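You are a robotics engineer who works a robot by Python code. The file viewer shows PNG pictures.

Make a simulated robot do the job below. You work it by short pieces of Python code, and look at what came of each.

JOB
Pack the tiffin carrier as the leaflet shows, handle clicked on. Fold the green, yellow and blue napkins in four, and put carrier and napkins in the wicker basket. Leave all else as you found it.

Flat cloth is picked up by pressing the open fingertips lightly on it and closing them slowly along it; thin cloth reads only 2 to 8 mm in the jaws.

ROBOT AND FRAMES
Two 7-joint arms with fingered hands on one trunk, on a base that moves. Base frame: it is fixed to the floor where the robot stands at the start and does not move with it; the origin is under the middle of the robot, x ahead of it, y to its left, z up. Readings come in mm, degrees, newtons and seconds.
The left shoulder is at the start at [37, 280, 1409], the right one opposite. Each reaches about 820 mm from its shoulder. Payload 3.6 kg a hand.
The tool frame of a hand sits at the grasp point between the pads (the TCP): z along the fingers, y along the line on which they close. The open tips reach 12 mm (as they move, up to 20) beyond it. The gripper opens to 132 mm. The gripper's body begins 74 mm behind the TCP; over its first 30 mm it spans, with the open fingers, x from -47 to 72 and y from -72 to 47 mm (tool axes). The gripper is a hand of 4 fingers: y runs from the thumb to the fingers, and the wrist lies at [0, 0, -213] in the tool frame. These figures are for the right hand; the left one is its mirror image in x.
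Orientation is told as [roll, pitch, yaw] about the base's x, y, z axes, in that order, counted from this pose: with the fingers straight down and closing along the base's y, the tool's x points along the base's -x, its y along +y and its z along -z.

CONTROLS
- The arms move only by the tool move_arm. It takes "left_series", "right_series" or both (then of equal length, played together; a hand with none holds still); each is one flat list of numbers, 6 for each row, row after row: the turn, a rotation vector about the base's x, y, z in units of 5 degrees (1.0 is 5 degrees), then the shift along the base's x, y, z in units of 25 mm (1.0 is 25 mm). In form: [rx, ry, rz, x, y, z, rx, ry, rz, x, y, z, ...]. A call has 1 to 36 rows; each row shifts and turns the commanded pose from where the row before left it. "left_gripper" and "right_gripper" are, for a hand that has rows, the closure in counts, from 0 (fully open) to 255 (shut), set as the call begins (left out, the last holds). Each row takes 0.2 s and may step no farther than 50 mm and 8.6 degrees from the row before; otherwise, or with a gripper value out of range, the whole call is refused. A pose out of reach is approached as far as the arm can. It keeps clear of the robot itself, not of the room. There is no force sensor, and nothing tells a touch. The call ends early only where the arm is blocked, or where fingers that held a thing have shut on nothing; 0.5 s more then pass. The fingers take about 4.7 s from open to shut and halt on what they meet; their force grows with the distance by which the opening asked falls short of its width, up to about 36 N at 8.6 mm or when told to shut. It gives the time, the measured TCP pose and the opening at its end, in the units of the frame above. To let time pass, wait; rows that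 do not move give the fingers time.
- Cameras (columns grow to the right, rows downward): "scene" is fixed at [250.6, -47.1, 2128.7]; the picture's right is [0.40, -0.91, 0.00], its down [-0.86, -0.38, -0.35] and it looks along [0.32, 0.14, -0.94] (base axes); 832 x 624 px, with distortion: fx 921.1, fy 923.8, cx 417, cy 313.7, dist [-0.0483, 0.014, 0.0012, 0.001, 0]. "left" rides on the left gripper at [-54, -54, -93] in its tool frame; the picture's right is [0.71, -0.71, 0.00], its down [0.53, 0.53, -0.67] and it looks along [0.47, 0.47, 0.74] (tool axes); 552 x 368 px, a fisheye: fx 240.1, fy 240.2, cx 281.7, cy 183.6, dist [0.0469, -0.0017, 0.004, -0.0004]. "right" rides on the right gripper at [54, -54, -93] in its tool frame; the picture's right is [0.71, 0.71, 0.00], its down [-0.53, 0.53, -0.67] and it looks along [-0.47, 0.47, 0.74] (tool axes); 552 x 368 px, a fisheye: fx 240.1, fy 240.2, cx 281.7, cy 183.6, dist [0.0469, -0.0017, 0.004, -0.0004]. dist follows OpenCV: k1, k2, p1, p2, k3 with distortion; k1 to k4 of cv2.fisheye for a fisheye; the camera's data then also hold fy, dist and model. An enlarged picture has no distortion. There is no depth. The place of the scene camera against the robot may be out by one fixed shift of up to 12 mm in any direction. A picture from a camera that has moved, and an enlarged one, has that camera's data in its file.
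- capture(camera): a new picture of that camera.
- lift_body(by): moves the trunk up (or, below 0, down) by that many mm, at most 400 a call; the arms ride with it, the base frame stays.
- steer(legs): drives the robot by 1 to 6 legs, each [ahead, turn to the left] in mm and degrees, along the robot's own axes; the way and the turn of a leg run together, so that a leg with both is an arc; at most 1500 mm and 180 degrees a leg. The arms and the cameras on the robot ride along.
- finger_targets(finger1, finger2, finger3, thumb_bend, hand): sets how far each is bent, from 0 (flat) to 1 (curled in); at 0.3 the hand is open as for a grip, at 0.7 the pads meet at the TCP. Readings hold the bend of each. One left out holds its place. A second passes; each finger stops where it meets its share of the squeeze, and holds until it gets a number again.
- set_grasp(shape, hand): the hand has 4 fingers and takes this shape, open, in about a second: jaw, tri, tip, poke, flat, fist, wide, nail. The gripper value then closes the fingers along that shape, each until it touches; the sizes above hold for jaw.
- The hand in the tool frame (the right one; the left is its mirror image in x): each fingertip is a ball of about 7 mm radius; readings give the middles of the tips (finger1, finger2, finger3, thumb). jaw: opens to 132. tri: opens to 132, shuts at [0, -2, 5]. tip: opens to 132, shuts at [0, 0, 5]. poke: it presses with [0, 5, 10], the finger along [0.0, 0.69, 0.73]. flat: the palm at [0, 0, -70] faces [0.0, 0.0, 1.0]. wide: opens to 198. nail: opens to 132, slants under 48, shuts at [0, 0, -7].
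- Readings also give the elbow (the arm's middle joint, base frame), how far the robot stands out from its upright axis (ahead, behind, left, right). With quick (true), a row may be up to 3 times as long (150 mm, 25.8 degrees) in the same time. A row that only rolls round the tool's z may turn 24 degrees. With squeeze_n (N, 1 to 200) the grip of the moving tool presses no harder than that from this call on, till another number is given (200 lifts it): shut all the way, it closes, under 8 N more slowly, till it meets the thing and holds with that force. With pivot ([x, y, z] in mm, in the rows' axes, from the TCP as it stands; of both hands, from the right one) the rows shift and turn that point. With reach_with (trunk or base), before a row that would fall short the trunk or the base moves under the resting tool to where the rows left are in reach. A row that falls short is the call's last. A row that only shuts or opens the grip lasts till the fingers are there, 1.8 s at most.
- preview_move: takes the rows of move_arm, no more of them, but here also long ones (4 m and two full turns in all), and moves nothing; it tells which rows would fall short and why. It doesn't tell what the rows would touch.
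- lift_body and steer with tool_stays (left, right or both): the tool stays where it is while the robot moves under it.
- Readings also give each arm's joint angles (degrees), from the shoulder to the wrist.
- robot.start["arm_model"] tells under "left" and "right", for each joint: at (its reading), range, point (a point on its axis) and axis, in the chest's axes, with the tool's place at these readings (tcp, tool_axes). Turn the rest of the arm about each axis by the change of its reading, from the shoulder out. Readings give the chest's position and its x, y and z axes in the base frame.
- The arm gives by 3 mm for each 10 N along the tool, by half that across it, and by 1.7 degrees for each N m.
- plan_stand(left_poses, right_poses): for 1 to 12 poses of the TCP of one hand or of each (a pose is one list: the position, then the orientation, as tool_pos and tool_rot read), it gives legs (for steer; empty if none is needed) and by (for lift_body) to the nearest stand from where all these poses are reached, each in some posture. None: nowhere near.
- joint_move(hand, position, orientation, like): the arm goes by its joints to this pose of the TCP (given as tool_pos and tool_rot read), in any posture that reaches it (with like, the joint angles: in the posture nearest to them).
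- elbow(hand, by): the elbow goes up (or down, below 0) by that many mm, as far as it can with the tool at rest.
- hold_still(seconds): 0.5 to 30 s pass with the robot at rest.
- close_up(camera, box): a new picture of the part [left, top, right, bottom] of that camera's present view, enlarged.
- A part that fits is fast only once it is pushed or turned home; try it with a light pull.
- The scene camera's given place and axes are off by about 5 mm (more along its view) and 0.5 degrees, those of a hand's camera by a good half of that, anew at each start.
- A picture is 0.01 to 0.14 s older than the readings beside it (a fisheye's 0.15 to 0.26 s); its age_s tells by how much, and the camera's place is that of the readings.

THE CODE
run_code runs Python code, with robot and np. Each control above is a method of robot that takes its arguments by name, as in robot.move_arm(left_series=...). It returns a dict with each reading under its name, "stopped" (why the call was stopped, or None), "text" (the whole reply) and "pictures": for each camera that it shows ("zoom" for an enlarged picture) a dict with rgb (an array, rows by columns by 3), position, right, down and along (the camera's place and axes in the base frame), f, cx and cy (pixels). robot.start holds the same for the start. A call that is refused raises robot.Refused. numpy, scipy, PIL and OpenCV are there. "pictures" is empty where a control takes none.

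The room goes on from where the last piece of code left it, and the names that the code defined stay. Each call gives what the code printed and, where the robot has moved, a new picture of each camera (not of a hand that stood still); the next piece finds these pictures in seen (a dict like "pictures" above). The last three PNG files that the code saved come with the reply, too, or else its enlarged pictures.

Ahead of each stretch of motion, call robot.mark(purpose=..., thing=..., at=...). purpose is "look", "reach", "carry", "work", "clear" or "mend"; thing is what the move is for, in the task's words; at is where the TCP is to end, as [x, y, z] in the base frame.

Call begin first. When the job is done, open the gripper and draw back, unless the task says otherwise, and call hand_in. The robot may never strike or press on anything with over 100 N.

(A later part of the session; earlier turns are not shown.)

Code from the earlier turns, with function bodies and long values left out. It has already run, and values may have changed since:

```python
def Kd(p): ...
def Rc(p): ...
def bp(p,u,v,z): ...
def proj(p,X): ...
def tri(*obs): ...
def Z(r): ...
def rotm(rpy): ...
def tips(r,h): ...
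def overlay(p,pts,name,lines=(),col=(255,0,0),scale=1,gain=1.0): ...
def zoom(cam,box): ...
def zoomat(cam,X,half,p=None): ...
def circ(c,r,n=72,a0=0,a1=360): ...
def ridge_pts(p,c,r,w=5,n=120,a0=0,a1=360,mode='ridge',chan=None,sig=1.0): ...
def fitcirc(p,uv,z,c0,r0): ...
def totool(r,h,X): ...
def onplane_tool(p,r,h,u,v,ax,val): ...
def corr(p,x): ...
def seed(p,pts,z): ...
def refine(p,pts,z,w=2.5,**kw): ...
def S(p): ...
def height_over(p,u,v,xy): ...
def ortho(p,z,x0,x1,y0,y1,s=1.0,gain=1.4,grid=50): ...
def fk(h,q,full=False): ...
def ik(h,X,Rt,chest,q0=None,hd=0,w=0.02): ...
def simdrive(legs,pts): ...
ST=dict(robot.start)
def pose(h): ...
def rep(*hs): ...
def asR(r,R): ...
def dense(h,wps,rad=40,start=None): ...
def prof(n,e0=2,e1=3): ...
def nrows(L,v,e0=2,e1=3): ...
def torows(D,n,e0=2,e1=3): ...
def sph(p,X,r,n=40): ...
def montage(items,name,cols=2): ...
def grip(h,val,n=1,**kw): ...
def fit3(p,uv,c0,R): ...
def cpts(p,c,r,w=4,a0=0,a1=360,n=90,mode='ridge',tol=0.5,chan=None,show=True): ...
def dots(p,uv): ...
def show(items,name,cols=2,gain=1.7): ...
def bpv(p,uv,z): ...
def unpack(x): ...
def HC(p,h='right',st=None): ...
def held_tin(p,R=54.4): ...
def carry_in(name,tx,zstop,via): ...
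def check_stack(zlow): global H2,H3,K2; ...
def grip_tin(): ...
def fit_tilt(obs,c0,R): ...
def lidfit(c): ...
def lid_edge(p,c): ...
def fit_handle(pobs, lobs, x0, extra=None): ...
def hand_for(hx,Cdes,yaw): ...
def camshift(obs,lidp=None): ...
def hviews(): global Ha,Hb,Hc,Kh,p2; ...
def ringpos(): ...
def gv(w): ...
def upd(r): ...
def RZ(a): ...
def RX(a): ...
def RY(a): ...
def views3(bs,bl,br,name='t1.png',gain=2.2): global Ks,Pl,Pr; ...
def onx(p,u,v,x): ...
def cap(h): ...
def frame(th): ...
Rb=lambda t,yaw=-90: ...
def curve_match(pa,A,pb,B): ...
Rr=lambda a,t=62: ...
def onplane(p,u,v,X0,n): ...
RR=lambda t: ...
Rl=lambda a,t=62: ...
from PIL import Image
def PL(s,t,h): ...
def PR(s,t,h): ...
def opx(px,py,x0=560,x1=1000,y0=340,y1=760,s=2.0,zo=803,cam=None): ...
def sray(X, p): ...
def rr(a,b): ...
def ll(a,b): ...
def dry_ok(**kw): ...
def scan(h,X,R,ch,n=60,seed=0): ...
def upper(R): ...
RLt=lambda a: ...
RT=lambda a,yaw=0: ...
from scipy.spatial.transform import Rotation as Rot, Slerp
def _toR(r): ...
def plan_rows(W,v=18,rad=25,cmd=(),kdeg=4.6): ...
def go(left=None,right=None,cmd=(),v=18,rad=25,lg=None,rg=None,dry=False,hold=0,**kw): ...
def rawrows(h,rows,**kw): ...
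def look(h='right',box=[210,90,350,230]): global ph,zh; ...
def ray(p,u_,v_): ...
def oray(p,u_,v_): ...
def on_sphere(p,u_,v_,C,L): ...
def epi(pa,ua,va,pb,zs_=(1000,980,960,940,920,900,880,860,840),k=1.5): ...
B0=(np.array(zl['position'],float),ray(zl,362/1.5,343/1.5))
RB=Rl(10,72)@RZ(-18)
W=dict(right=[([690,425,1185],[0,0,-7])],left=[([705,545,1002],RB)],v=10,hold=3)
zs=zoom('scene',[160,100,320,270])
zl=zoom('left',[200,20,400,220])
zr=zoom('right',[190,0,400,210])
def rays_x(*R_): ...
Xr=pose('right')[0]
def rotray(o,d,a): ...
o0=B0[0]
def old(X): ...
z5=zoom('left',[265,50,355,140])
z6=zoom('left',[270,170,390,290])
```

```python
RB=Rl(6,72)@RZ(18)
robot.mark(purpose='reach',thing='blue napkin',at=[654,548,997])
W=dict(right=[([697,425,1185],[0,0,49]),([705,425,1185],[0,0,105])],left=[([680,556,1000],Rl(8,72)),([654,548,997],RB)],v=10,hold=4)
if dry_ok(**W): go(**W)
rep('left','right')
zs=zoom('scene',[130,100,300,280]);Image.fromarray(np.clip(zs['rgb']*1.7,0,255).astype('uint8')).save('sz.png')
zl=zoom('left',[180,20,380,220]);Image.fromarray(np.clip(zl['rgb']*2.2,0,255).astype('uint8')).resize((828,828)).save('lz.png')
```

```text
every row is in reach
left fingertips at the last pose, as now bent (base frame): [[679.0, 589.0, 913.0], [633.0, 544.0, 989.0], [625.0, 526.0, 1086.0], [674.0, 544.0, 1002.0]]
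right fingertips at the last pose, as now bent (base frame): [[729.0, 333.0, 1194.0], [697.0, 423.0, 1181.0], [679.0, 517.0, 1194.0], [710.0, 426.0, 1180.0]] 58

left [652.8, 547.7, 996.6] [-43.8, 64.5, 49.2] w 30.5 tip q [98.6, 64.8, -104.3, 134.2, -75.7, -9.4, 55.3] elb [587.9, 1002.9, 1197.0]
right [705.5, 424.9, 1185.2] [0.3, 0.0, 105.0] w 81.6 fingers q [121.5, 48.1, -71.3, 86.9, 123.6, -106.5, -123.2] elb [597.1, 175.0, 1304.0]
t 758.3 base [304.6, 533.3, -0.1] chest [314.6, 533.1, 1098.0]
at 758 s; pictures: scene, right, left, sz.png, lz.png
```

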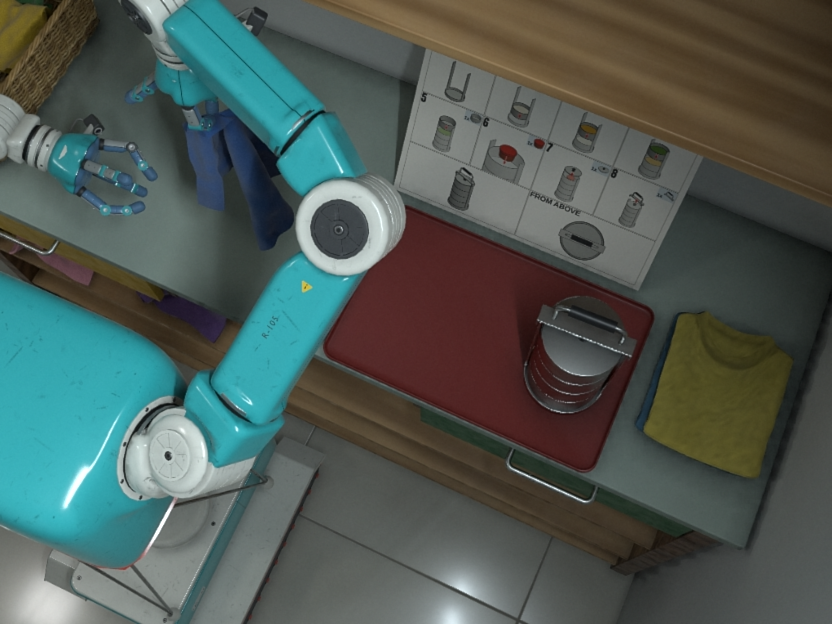

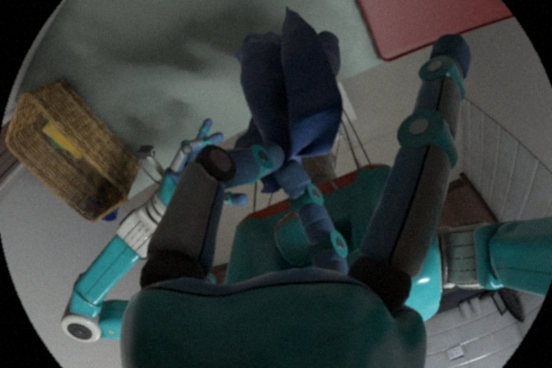

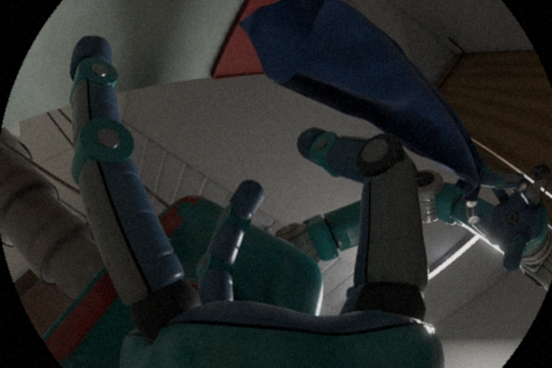

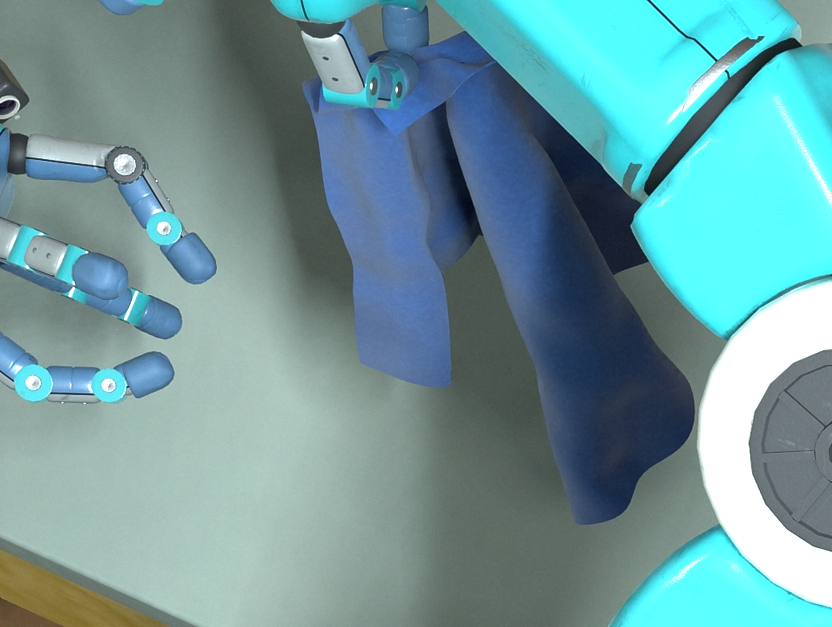

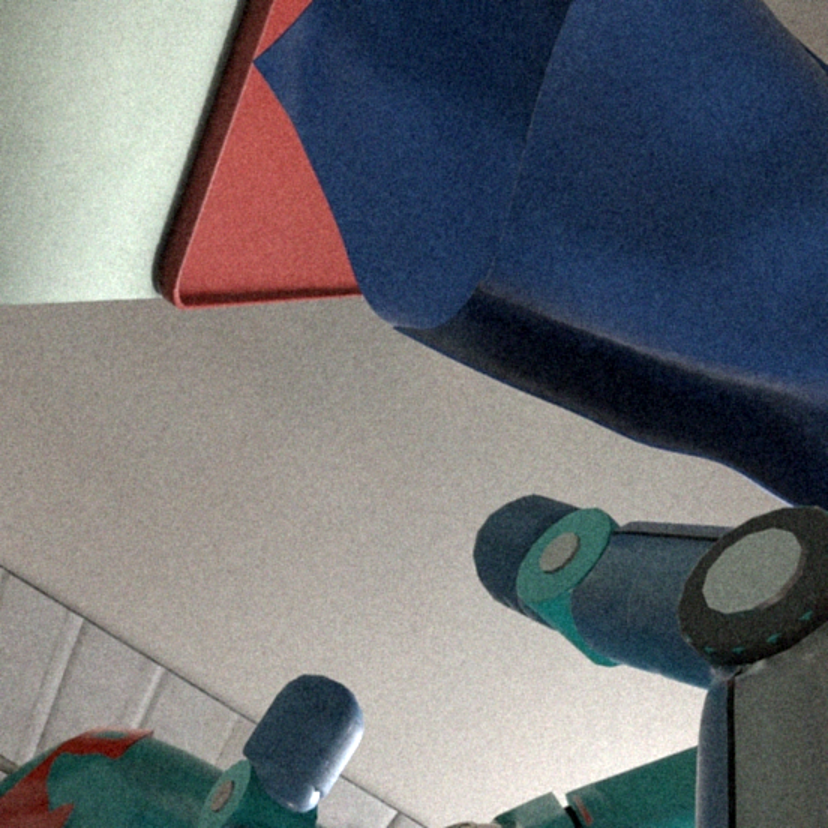

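```python
for nm,a,b in (('corner',(361,364),(483,287)),('fold',(451,386),(393,326)),('x',(361,364),(393,326))):
    print(nm,tri((zs,*a),(zl,b[0]/1.5,b[1]/1.5)))
print(proj(zl,[658,486,965])*1.5,proj(zs,[658,486,965]-np.array([6,4,0])))
z5=zoom('left',[250,40,350,140]);im=Image.fromarray(np.clip(z5['rgb']*3.2,0,255).astype('uint8')).resize((828,828));im.save('lz.png')
print([(z_,(proj(z5,bp(zs,361,364,z_)+[6,4,0])[0]*1.5).round(0).tolist()) for z_ in (990,980,970,960,950)])
print([(z_,(proj(z5,bp(zs,451,386,z_)+[6,4,0])[0]*1.5).round(0).tolist()) for z_ in (990,980,970,960,950)])
T=tips(ST,'left');print(T,proj(zs,T))
```

```text
corner (array([680.4, 474.8, 967. ]), [10.9, 10.9])
fold (array([674.5, 443.4, 952.8]), [5.4, 5.4])
x (array([674.2, 478.9, 957.8]), [1.9, 1.9])
[[371.9 427.7]] [[326.8 394.1]]
[(990, [440.0, 625.0]), (980, [372.0, 552.0]), (970, [299.0, 474.0]), (960, [221.0, 389.0]), (950, [137.0, 298.0])]
[(990, [505.0, 527.0]), (980, [450.0, 461.0]), (970, [391.0, 391.0]), (960, [329.0, 316.0]), (950, [262.0, 237.0])]
[[ 679.3  588.1  912.5]
 [ 632.9  543.1  989.2]
 [ 624.9  525.6 1086.2]
 [ 672.8  542.7 1000.8]] [[168.3 306.6]
 [155.1 350.6]
 [110.9 264.2]
 [197.6 256. ]]
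at 758 s; pictures: lz.png
```

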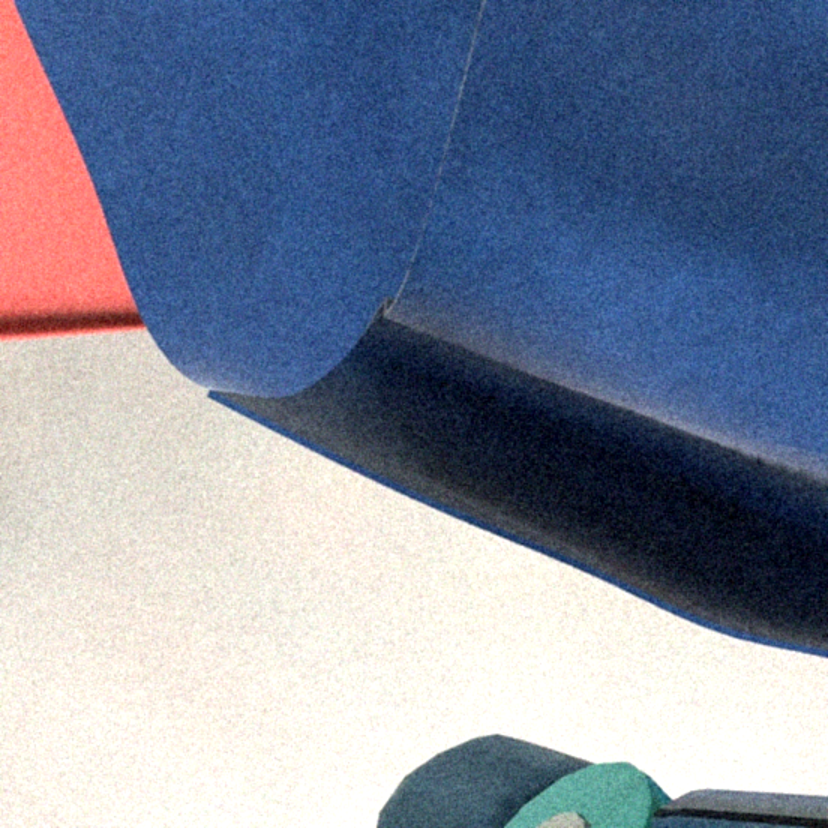

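```python
def shift(p,d):
    q=dict(p);q['position']=np.array(p['position'],float)+np.array(d,float);return q
Bc,e=tri((shift(zs,[5,2,0]),361,364),(z5,208/1.5,393/1.5));print(Bc,e)
Bf,e=tri((shift(zs,[5,2,0]),451,386),(z5,388/1.5,303/1.5));print(Bf,e)
print(tri((shift(zs,[5,2,0]),352,263),(z5,735/1.5,635/1.5)))
Cc=Bc+np.array([1.5,-14,15]);RB=Rl(4,72)@RZ(14)
Xg=Cc-RB@np.array([0,0,5.]);Xp=Xg-RB[:,2]*38;print(Xg,Xp)
robot.mark(purpose='reach',thing='blue napkin',at=[float(x) for x in Xg])
W=dict(left=[(Xp,RB)],v=9,hold=1)
if dry_ok(**W): go(**W)
rep('left')
zs=zoom('scene',[130,100,300,280]);Image.fromarray(np.clip(zs['rgb']*1.7,0,255).astype('uint8')).save('sz.png')
zl=zoom('left',[200,50,380,230]);Image.fromarray(np.clip(zl['rgb']*2.6,0,255).astype('uint8')).resize((828,828)).save('lz.png')
print(proj(zl,Bc)*1.5,proj(shift(zs,[5,2,0]),Bc))
```

```text
[676.5 480.7 958.8] [0.3, 0.3]
[684.6 440.  963.8] [3.3, 3.3]
(array([ 688.3,  478.6, 1017.4]), [4.8, 4.8])
[677.7 471.4 975.4] [675.2 507.5 987.1]
every row is in reach
left fingertips at the last pose, as now bent (base frame): [[696.0, 547.0, 902.0], [654.0, 503.0, 981.0], [654.0, 485.0, 1079.0], [696.0, 502.0, 991.0]] 9

left [675.5, 507.4, 987.7] [-36.2, 67.5, 55.5] w 30.5 tip q [93.1, 56.5, -96.2, 125.5, -81.0, -4.3, 65.1] elb [617.0, 974.1, 1164.9]
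t 760.6 base [304.6, 533.3, -0.1] chest [314.9, 532.8, 1095.9]
[[255.6 381.2]] [[360.5 364.6]]
at 761 s; pictures: scene, left, sz.png, lz.png
```

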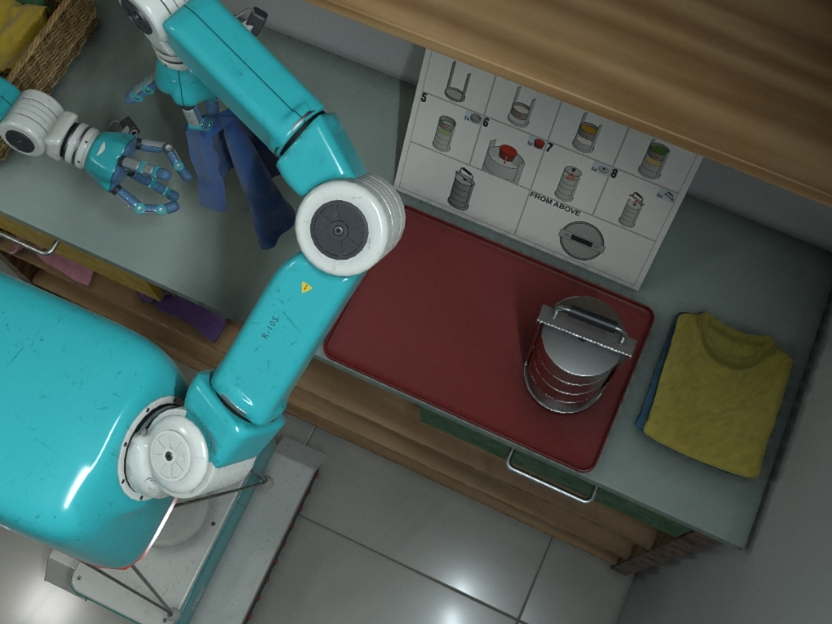

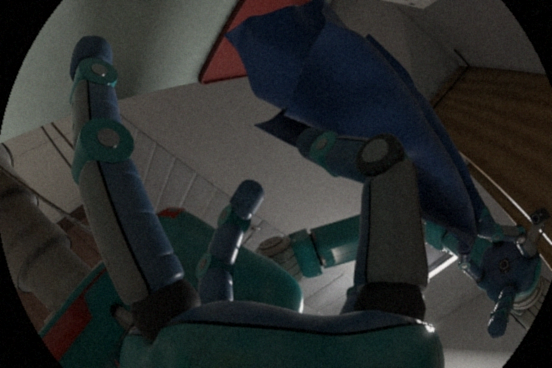

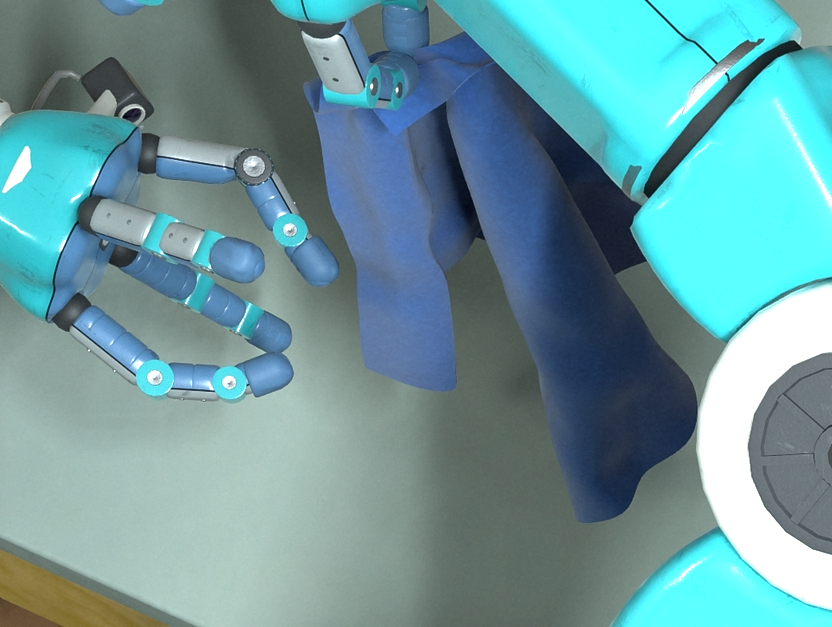

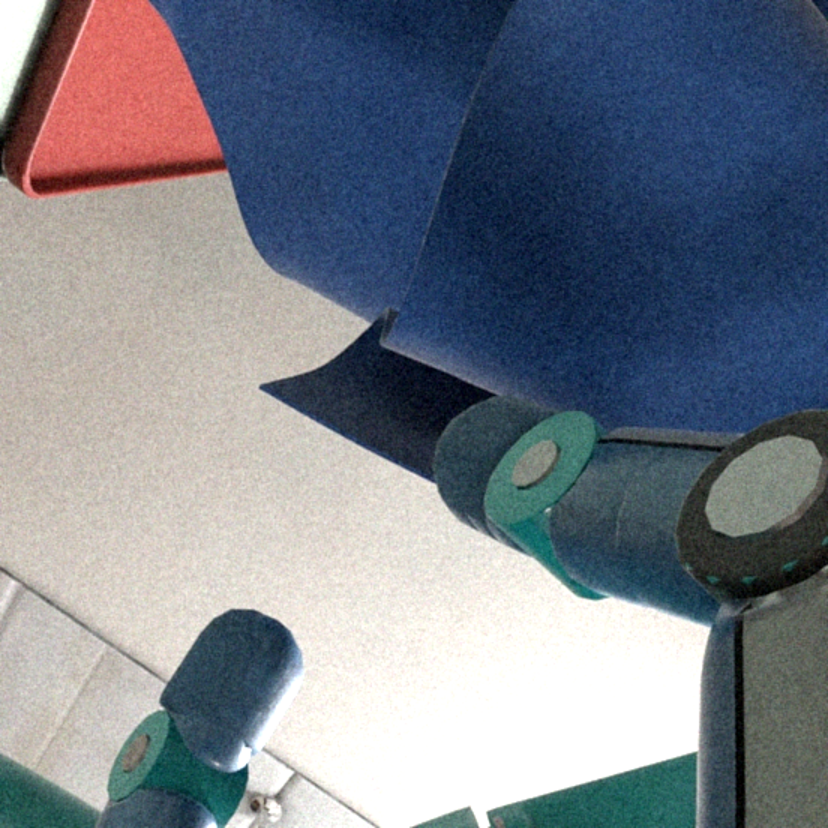

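```python
Bc,e=tri((shift(zs,[5,2,0]),365,368),(zl,260/1.5,387/1.5));print(Bc,e)
Cc=Bc+np.array([0.5,-15,15]);Xg=Cc-RB@np.array([0,0,5.])
go(left=[(Xg,RB)],v=9)
rep('left')
zl=zoom('left',[200,80,360,240]);Image.fromarray(np.clip(zl['rgb']*2.6,0,255).astype('uint8')).resize((828,828)).save('lz.png')
zs=zoom('scene',[150,130,260,240]);Image.fromarray(np.clip(zs['rgb']*1.7,0,255).astype('uint8')).save('sz.png')
```

```text
[675.4 478.1 959.5] [0.3, 0.3]
left [675.3, 467.5, 976.2] [-37.0, 67.3, 54.8] w 30.5 tip q [102.2, 46.7, -106.2, 121.7, -66.0, -14.3, 54.8] elb [639.0, 917.2, 1192.8]
t 762.3 base [304.6, 533.3, -0.1] chest [315.1, 532.9, 1095.9]
at 762 s; pictures: scene, left, lz.png, sz.png
```

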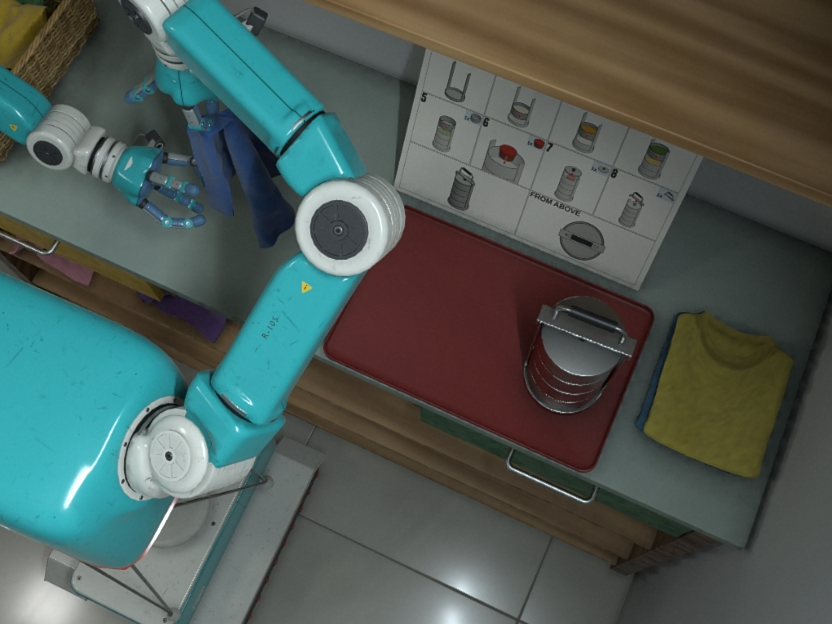

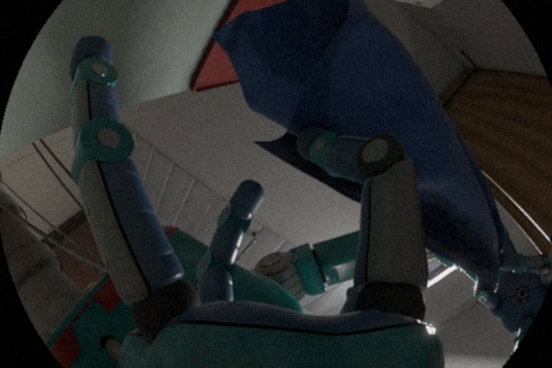

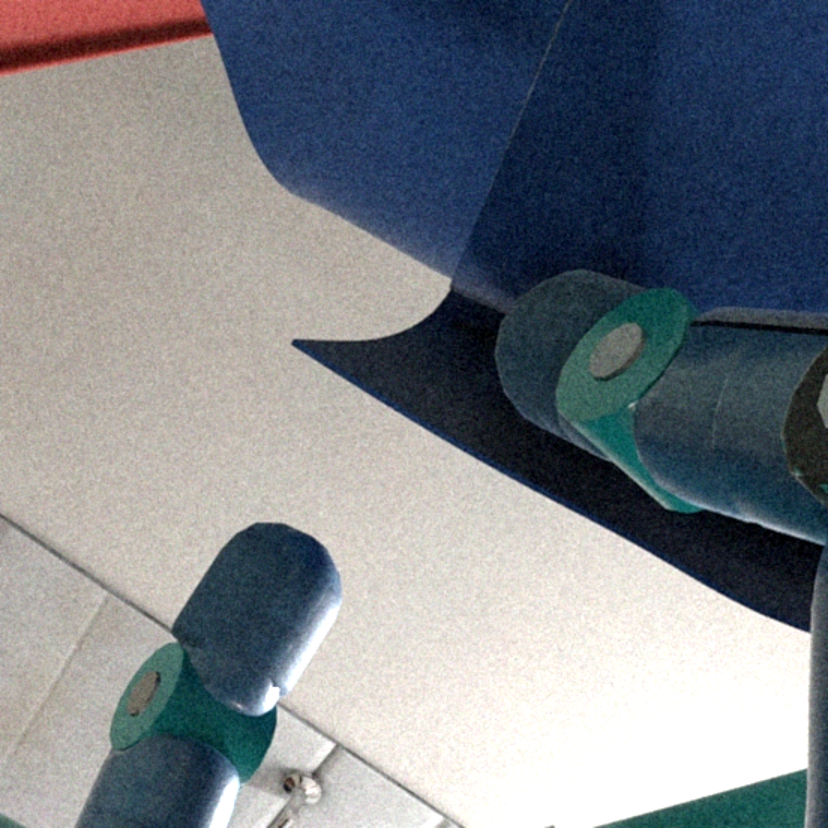

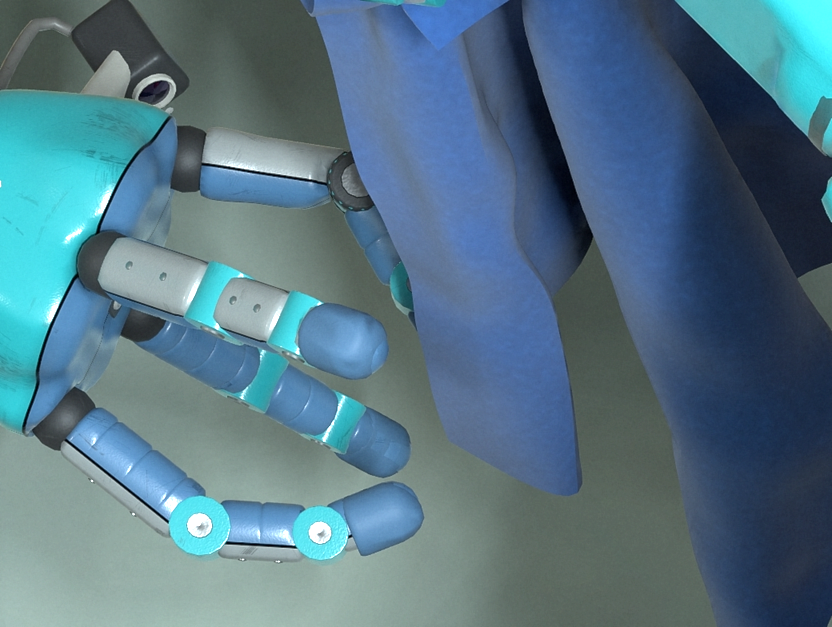

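```python
Bc,e=tri((shift(zs,[5,2,0]),449,439),(zl,293/1.5,342/1.5));print(Bc,e,totool(ST,'left',Bc))
print(tri((shift(zs,[5,2,0]),575,495),(zl,452/1.5,290/1.5)))
go(left=[(Xg+np.array([-4,-5,0]),RB)],v=4,lg=gv(17),hold=3)
rep('left')
zl=zoom('left',[200,80,360,240]);Image.fromarray(np.clip(zl['rgb']*2.6,0,255).astype('uint8')).resize((828,828)).save('lz.png')
zs=zoom('scene',[150,130,260,240]);Image.fromarray(np.clip(zs['rgb']*1.7,0,255).astype('uint8')).save('sz.png')
```

```text
[679.9 464.4 956.5] [0.7, 0.7] [-18.2   0.    9.3]
(array([677.6, 423.7, 966.2]), [1.5, 1.5])
left [671.9, 463.2, 975.6] [-37.0, 67.2, 54.8] w 17.3 tip q [103.5, 45.6, -107.4, 121.9, -63.7, -15.8, 53.3] elb [640.0, 909.9, 1198.1]
t 764.1 base [304.6, 533.3, -0.1] chest [315.0, 532.9, 1095.9]
at 764 s; pictures: scene, left, lz.png, sz.png
```

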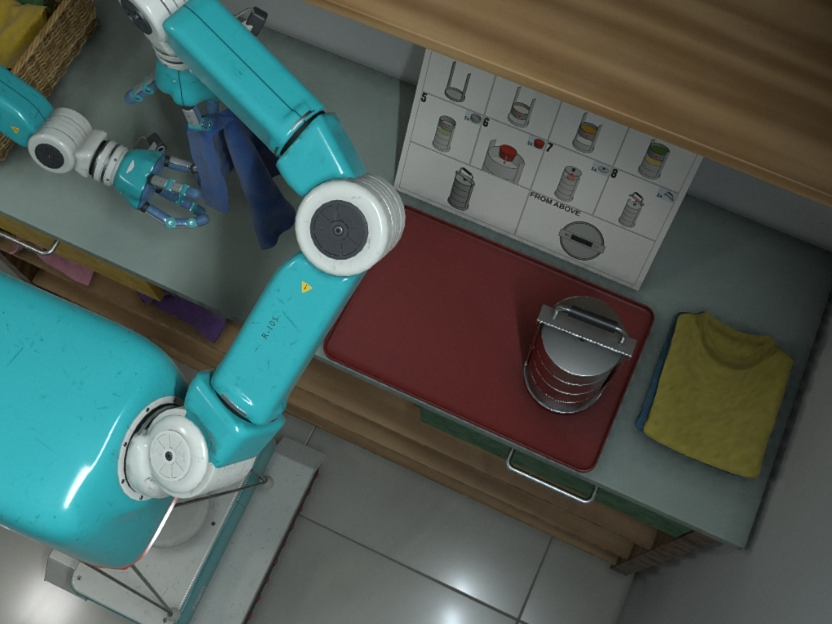

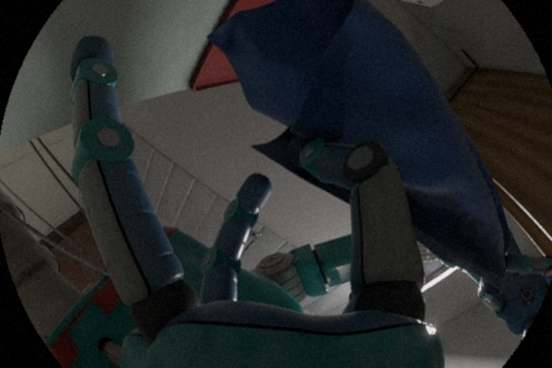

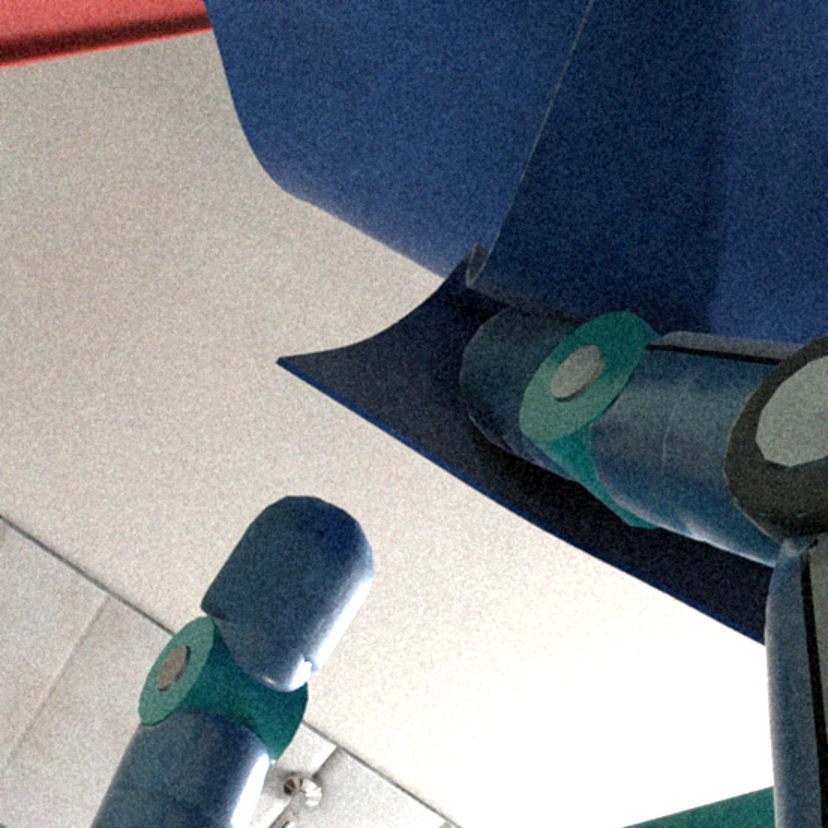

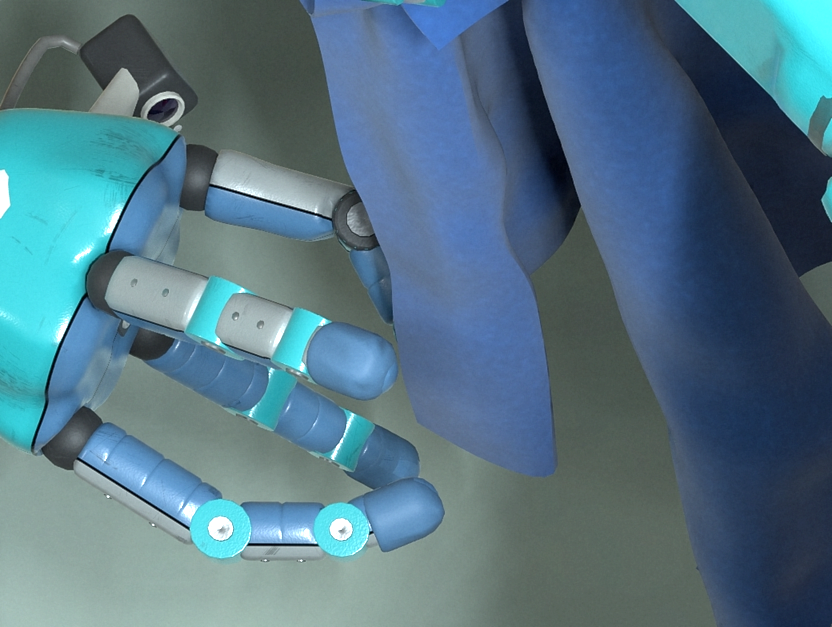

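```python
zs2=shift(zs,[5,2,0])
Bc,e=tri((zs2,417,424),(zl,277/1.5,360/1.5));print(Bc,e,totool(ST,'left',Bc))
# points along the long edge
o,d=oray(zl,277/1.5,360/1.5);o,d2=oray(zl,700/1.5,605/1.5);n=np.cross(d,d2)
for uv in ((405,380),(396,330),(391,280)):
    os_,ds=oray(zs2,*uv);X=os_+ds*((o-os_)@n)/(ds@n);print(X,totool(ST,'left',X))
print(ST['left_fingertips'])
```

```text
[680.5 473.5 957. ] [0.4, 0.4] [-22.3  -3.9  -3.4]
[681.  470.4 982.6] [  2.2 -10.4  -8.4]
[ 681.7  466.4 1010.3] [ 28.8 -17.6 -13.1]
[ 681.6  460.2 1040.1] [ 58.3 -24.5 -16.4]
[[-95.9, 0.1, -9.1], [-0.2, 15.9, 5.7], [95.9, 0.0, -9.7], [-0.2, -15.9, 5.5]]
at 764 s; pictures: none, as the robot has not moved
```

```python
robot.mark(purpose='work',thing='blue napkin',at=[675,463,971])
X0=pose('left')[0]
go(left=[(X0+np.array([3.5,0,-4.5]),RB)],v=3,lg=255,hold=4,squeeze_n=25)
rep('left','right');print(ST['left_fingertips'],ST['right_bend'])
zl=zoom('left',[200,80,360,240]);Image.fromarray(np.clip(zl['rgb']*2.6,0,255).astype('uint8')).resize((828,828)).save('lz.png')
zs=zoom('scene',[150,130,260,240]);Image.fromarray(np.clip(zs['rgb']*1.7,0,255).astype('uint8')).save('sz.png')
```

```text
left [675.5, 463.7, 971.0] [-37.0, 67.2, 54.8] w 0.0 tip q [102.2, 45.6, -106.8, 121.1, -65.0, -15.1, 53.6] elb [641.9, 911.1, 1191.1]
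right [705.5, 424.8, 1185.3] [0.3, 0.0, 105.0] w 81.6 fingers q [121.7, 48.1, -71.2, 86.6, 123.7, -106.7, -123.3] elb [597.1, 174.9, 1302.0]
t 766.4 base [304.6, 533.3, -0.1] chest [315.0, 532.9, 1095.9]
[[-85.4, 0.5, -0.9], [0.6, 3.3, 9.5], [86.8, 0.2, -0.6], [0.2, -4.0, 6.0]] [0.05, 0.7, 0.06, 0.71]
at 767 s; pictures: scene, left, lz.png, sz.png
```

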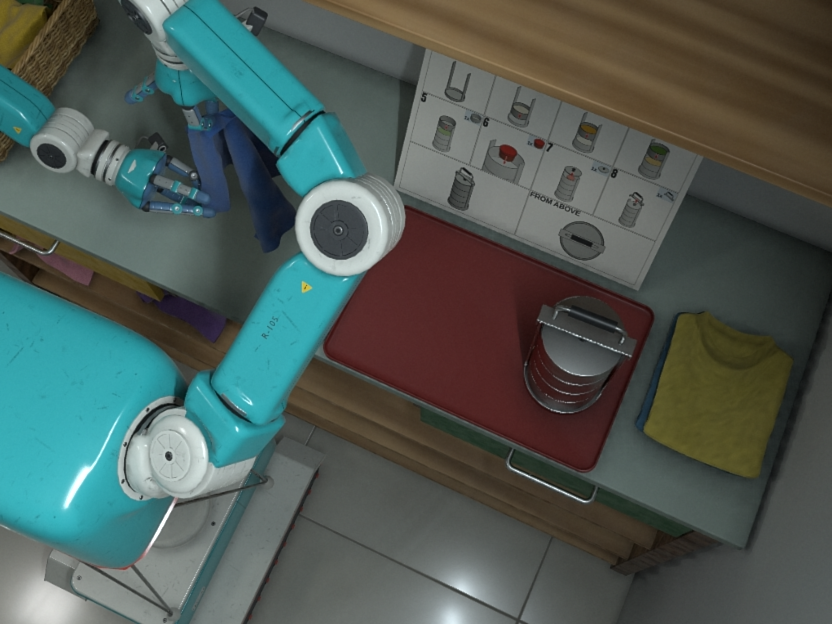

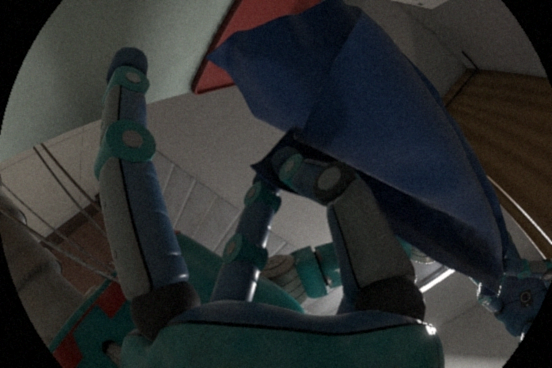

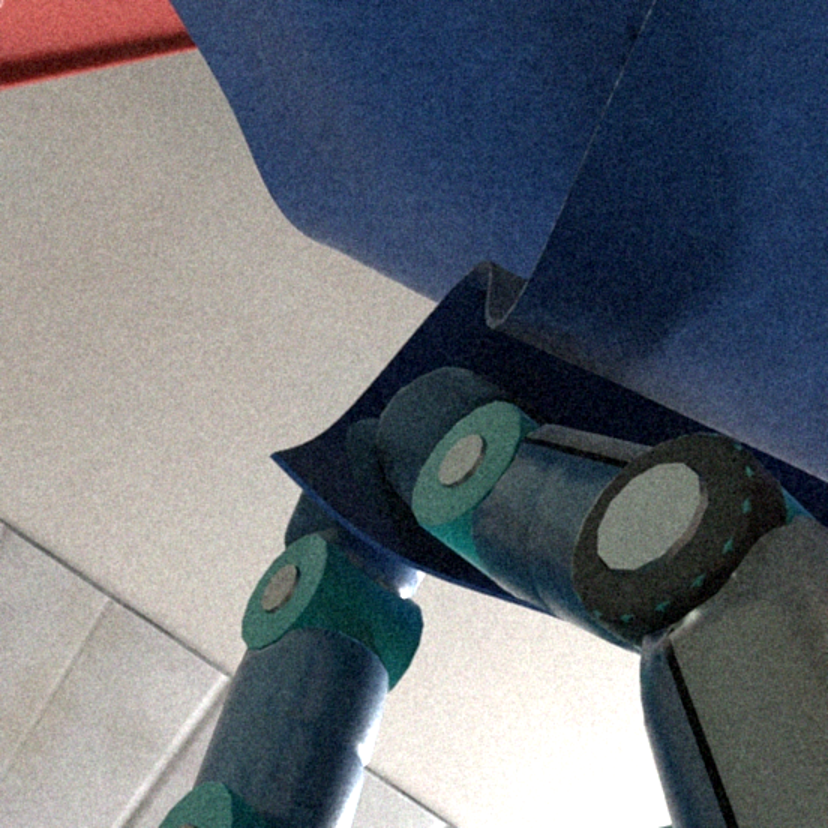

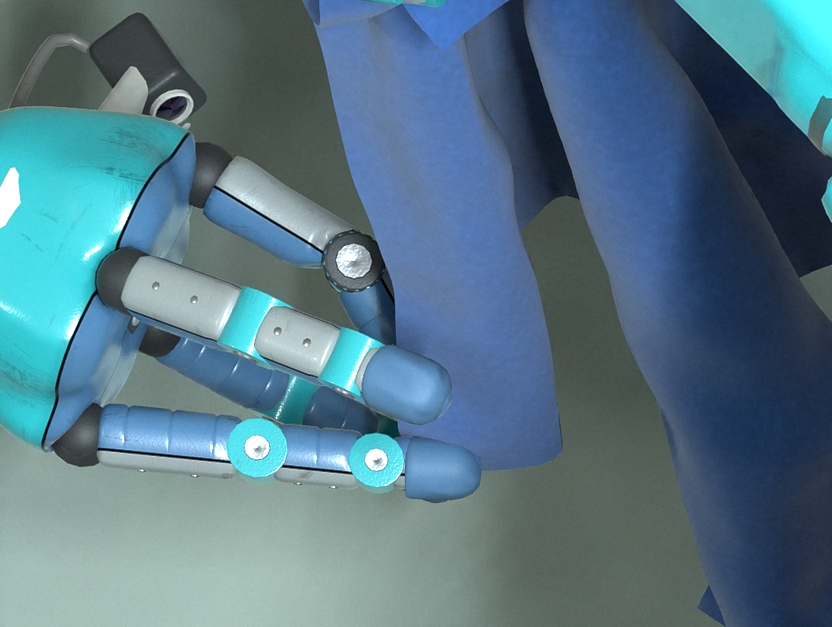

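```python
XR0=pose('right')[0];XL0,RL0=pose('left');XR1=np.array([648,420,1105.]);d0=XL0-XR0;L0=np.linalg.norm(d0);d0/=L0
from scipy.spatial.transform import Slerp
sl=Slerp([0,1],Rot.from_matrix([RL0,rotm([0,0,90])]))
d1=np.array([0,1.,0]);om=np.arccos(d0@d1)
WL=[];WR=[]
for t in (0.2,0.4,0.6,0.8,1.0):
    d=(np.sin((1-t)*om)*d0+np.sin(t*om)*d1)/np.sin(om)
    xr=XR0+(XR1-XR0)*t
    WR.append((xr,[0,0,105-15*t]));WL.append((xr+d*(L0-8*np.sin(np.pi*t)**0.5-4*t),sl(t).as_matrix()))
    print(xr,WL[-1][0])
robot.mark(purpose='work',thing='blue napkin',at=[648,636,1105])
W=dict(left=WL,right=WR,v=13,rad=20,hold=2)
if dry_ok(**W): go(**W)
rep('left','right')
zs=zoom('scene',[60,80,340,290]);Image.fromarray(np.clip(zs['rgb']*1.5,0,255).astype('uint8')).save('sz.png')
```

```text
[ 694.   423.8 1169.2] [667.5 517.7 980. ]
[ 682.5  422.9 1153.2] [660.9 564.  998.6]
[ 671.   421.9 1137.1] [ 655.6  599.9 1027.3]
[ 659.5  421.  1121.1] [ 651.5  623.4 1063.7]
[ 648.  420. 1105.] [ 648.   635.9 1105. ]
every row is in reach
left fingertips at the last pose, as now bent (base frame): [[647.0, 716.0, 1104.0], [644.0, 635.0, 1097.0], [648.0, 554.0, 1103.0], [652.0, 635.0, 1100.0]]
right fingertips at the last pose, as now bent (base frame): [[648.0, 325.0, 1113.0], [641.0, 420.0, 1100.0], [648.0, 515.0, 1113.0], [654.0, 420.0, 1099.0]] 30

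left [647.5, 634.9, 1105.2] [0.0, -0.1, 90.2] w 0.0 tip q [148.6, 51.0, -113.2, 109.9, -37.1, 71.9, 65.1] elb [511.1, 881.9, 1388.0]
right [648.2, 419.3, 1104.3] [-0.2, -0.1, 90.1] w 81.6 fingers q [118.6, 55.1, -75.0, 111.6, 124.0, -92.2, -96.8] elb [589.1, 136.8, 1290.9]
t 773.0 base [304.6, 533.3, -0.1] chest [314.9, 533.0, 1097.3]
at 773 s; pictures: scene, right, left, sz.png
```

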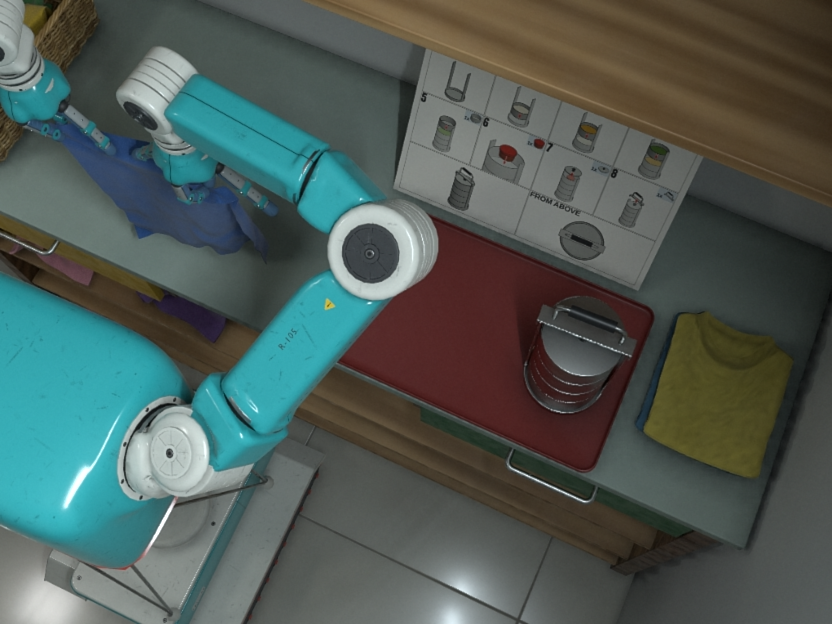

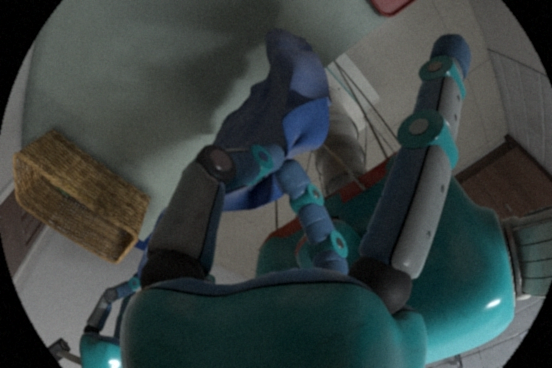

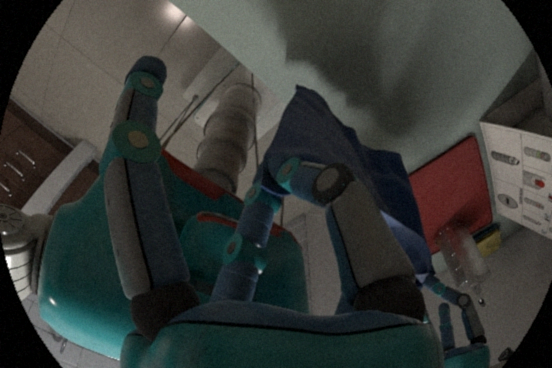

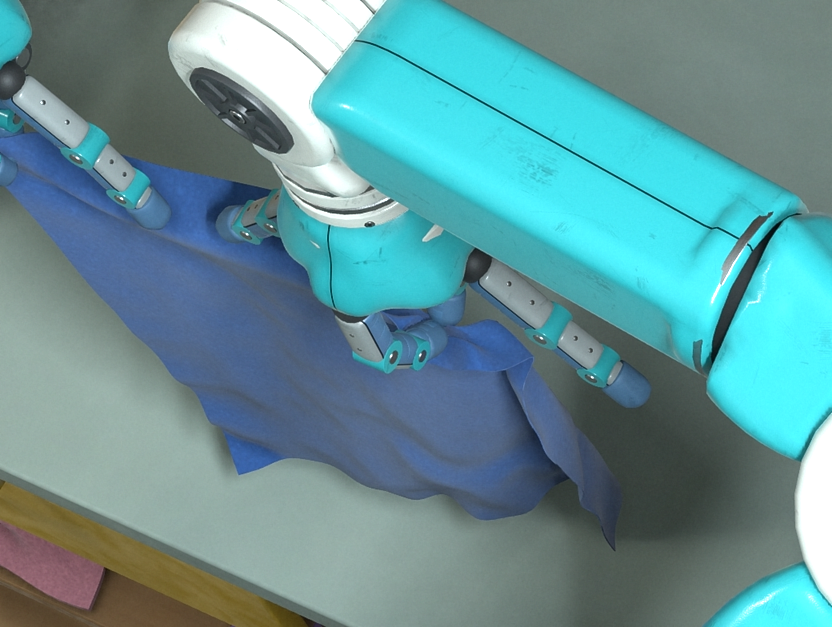

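```python
zl=zoom('left',[230,60,470,300]);Image.fromarray(np.clip(zl['rgb']*2.4,0,255).astype('uint8')).resize((828,828)).save('lz.png')
zr=zoom('right',[150,15,370,235]);Image.fromarray(np.clip(zr['rgb']*2.2,0,255).astype('uint8')).resize((828,828)).save('rz.png')
pl=cap('left');print(tri((shift(zs,[5,2,0]),240,473),(pl,297,86)))
```

```text
(array([631. , 588.4, 841.7]), [1.6, 1.6])
at 776 s; pictures: lz.png, rz.png
```

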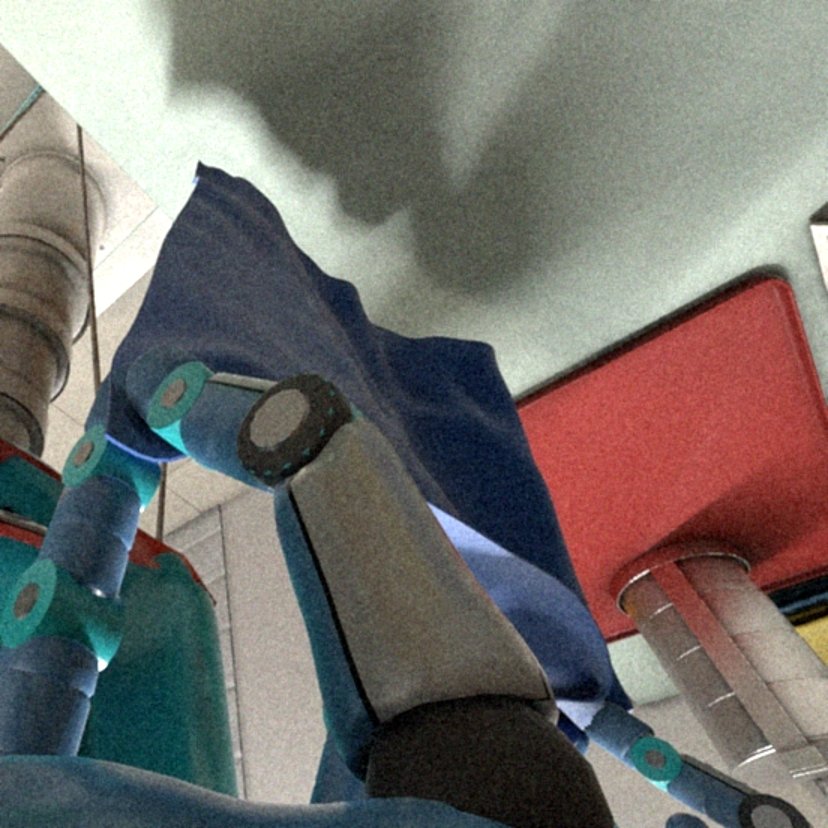

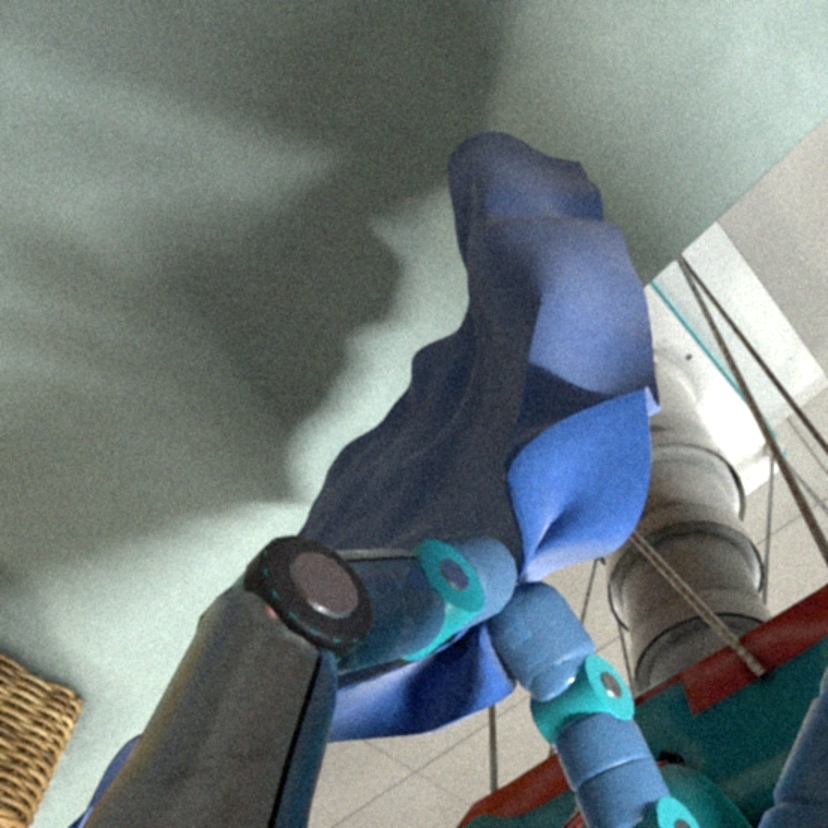

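```python
robot.mark(purpose='work',thing='blue napkin',at=[900,645,884])
F90=[0,0,90]
W=dict(left=[([642,642,1078],F90),([720,645,1010],F90),([868,645,888],F90),([900,645,884],F90)],
       right=[([642,428,1051],F90),([707,431,988],F90),([841,431,880],F90),([872,431,878],F90)],v=16,rad=25,hold=1)
if dry_ok(**W): go(**W)
rep('left','right')
s=robot.capture(camera='scene')['pictures']['scene']
ortho(s,803,600,940,330,720,2.5,gain=1.6).save('o.png')
pl=cap('left');pr=cap('right')
Image.fromarray(np.clip(np.vstack([pl['rgb'],pr['rgb']])*1.6,0,255).astype('uint8')).resize((828,1104)).save('h.png')
```

```text
every row is in reach
left fingertips at the last pose, as now bent (base frame): [[900.0, 720.0, 881.0], [896.0, 645.0, 876.0], [900.0, 570.0, 881.0], [902.0, 645.0, 880.0]]
right fingertips at the last pose, as now bent (base frame): [[871.0, 337.0, 887.0], [864.0, 432.0, 873.0], [872.0, 527.0, 887.0], [876.0, 431.0, 873.0]] 27

left [900.4, 644.9, 884.4] [0.1, 0.0, 90.3] w 0.0 tip q [106.5, 22.4, -117.3, 49.3, -48.2, 69.9, 35.8] elb [661.0, 787.8, 1180.0]
right [870.9, 431.7, 877.8] [0.0, -0.2, 89.9] w 81.4 fingers q [94.9, 29.2, -88.3, 62.1, 101.8, -79.3, -129.6] elb [666.0, 230.0, 1138.6]
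t 781.2 base [304.6, 533.3, -0.1] chest [315.2, 533.2, 1097.7]
at 782 s; pictures: scene, right, left, o.png, h.png
```

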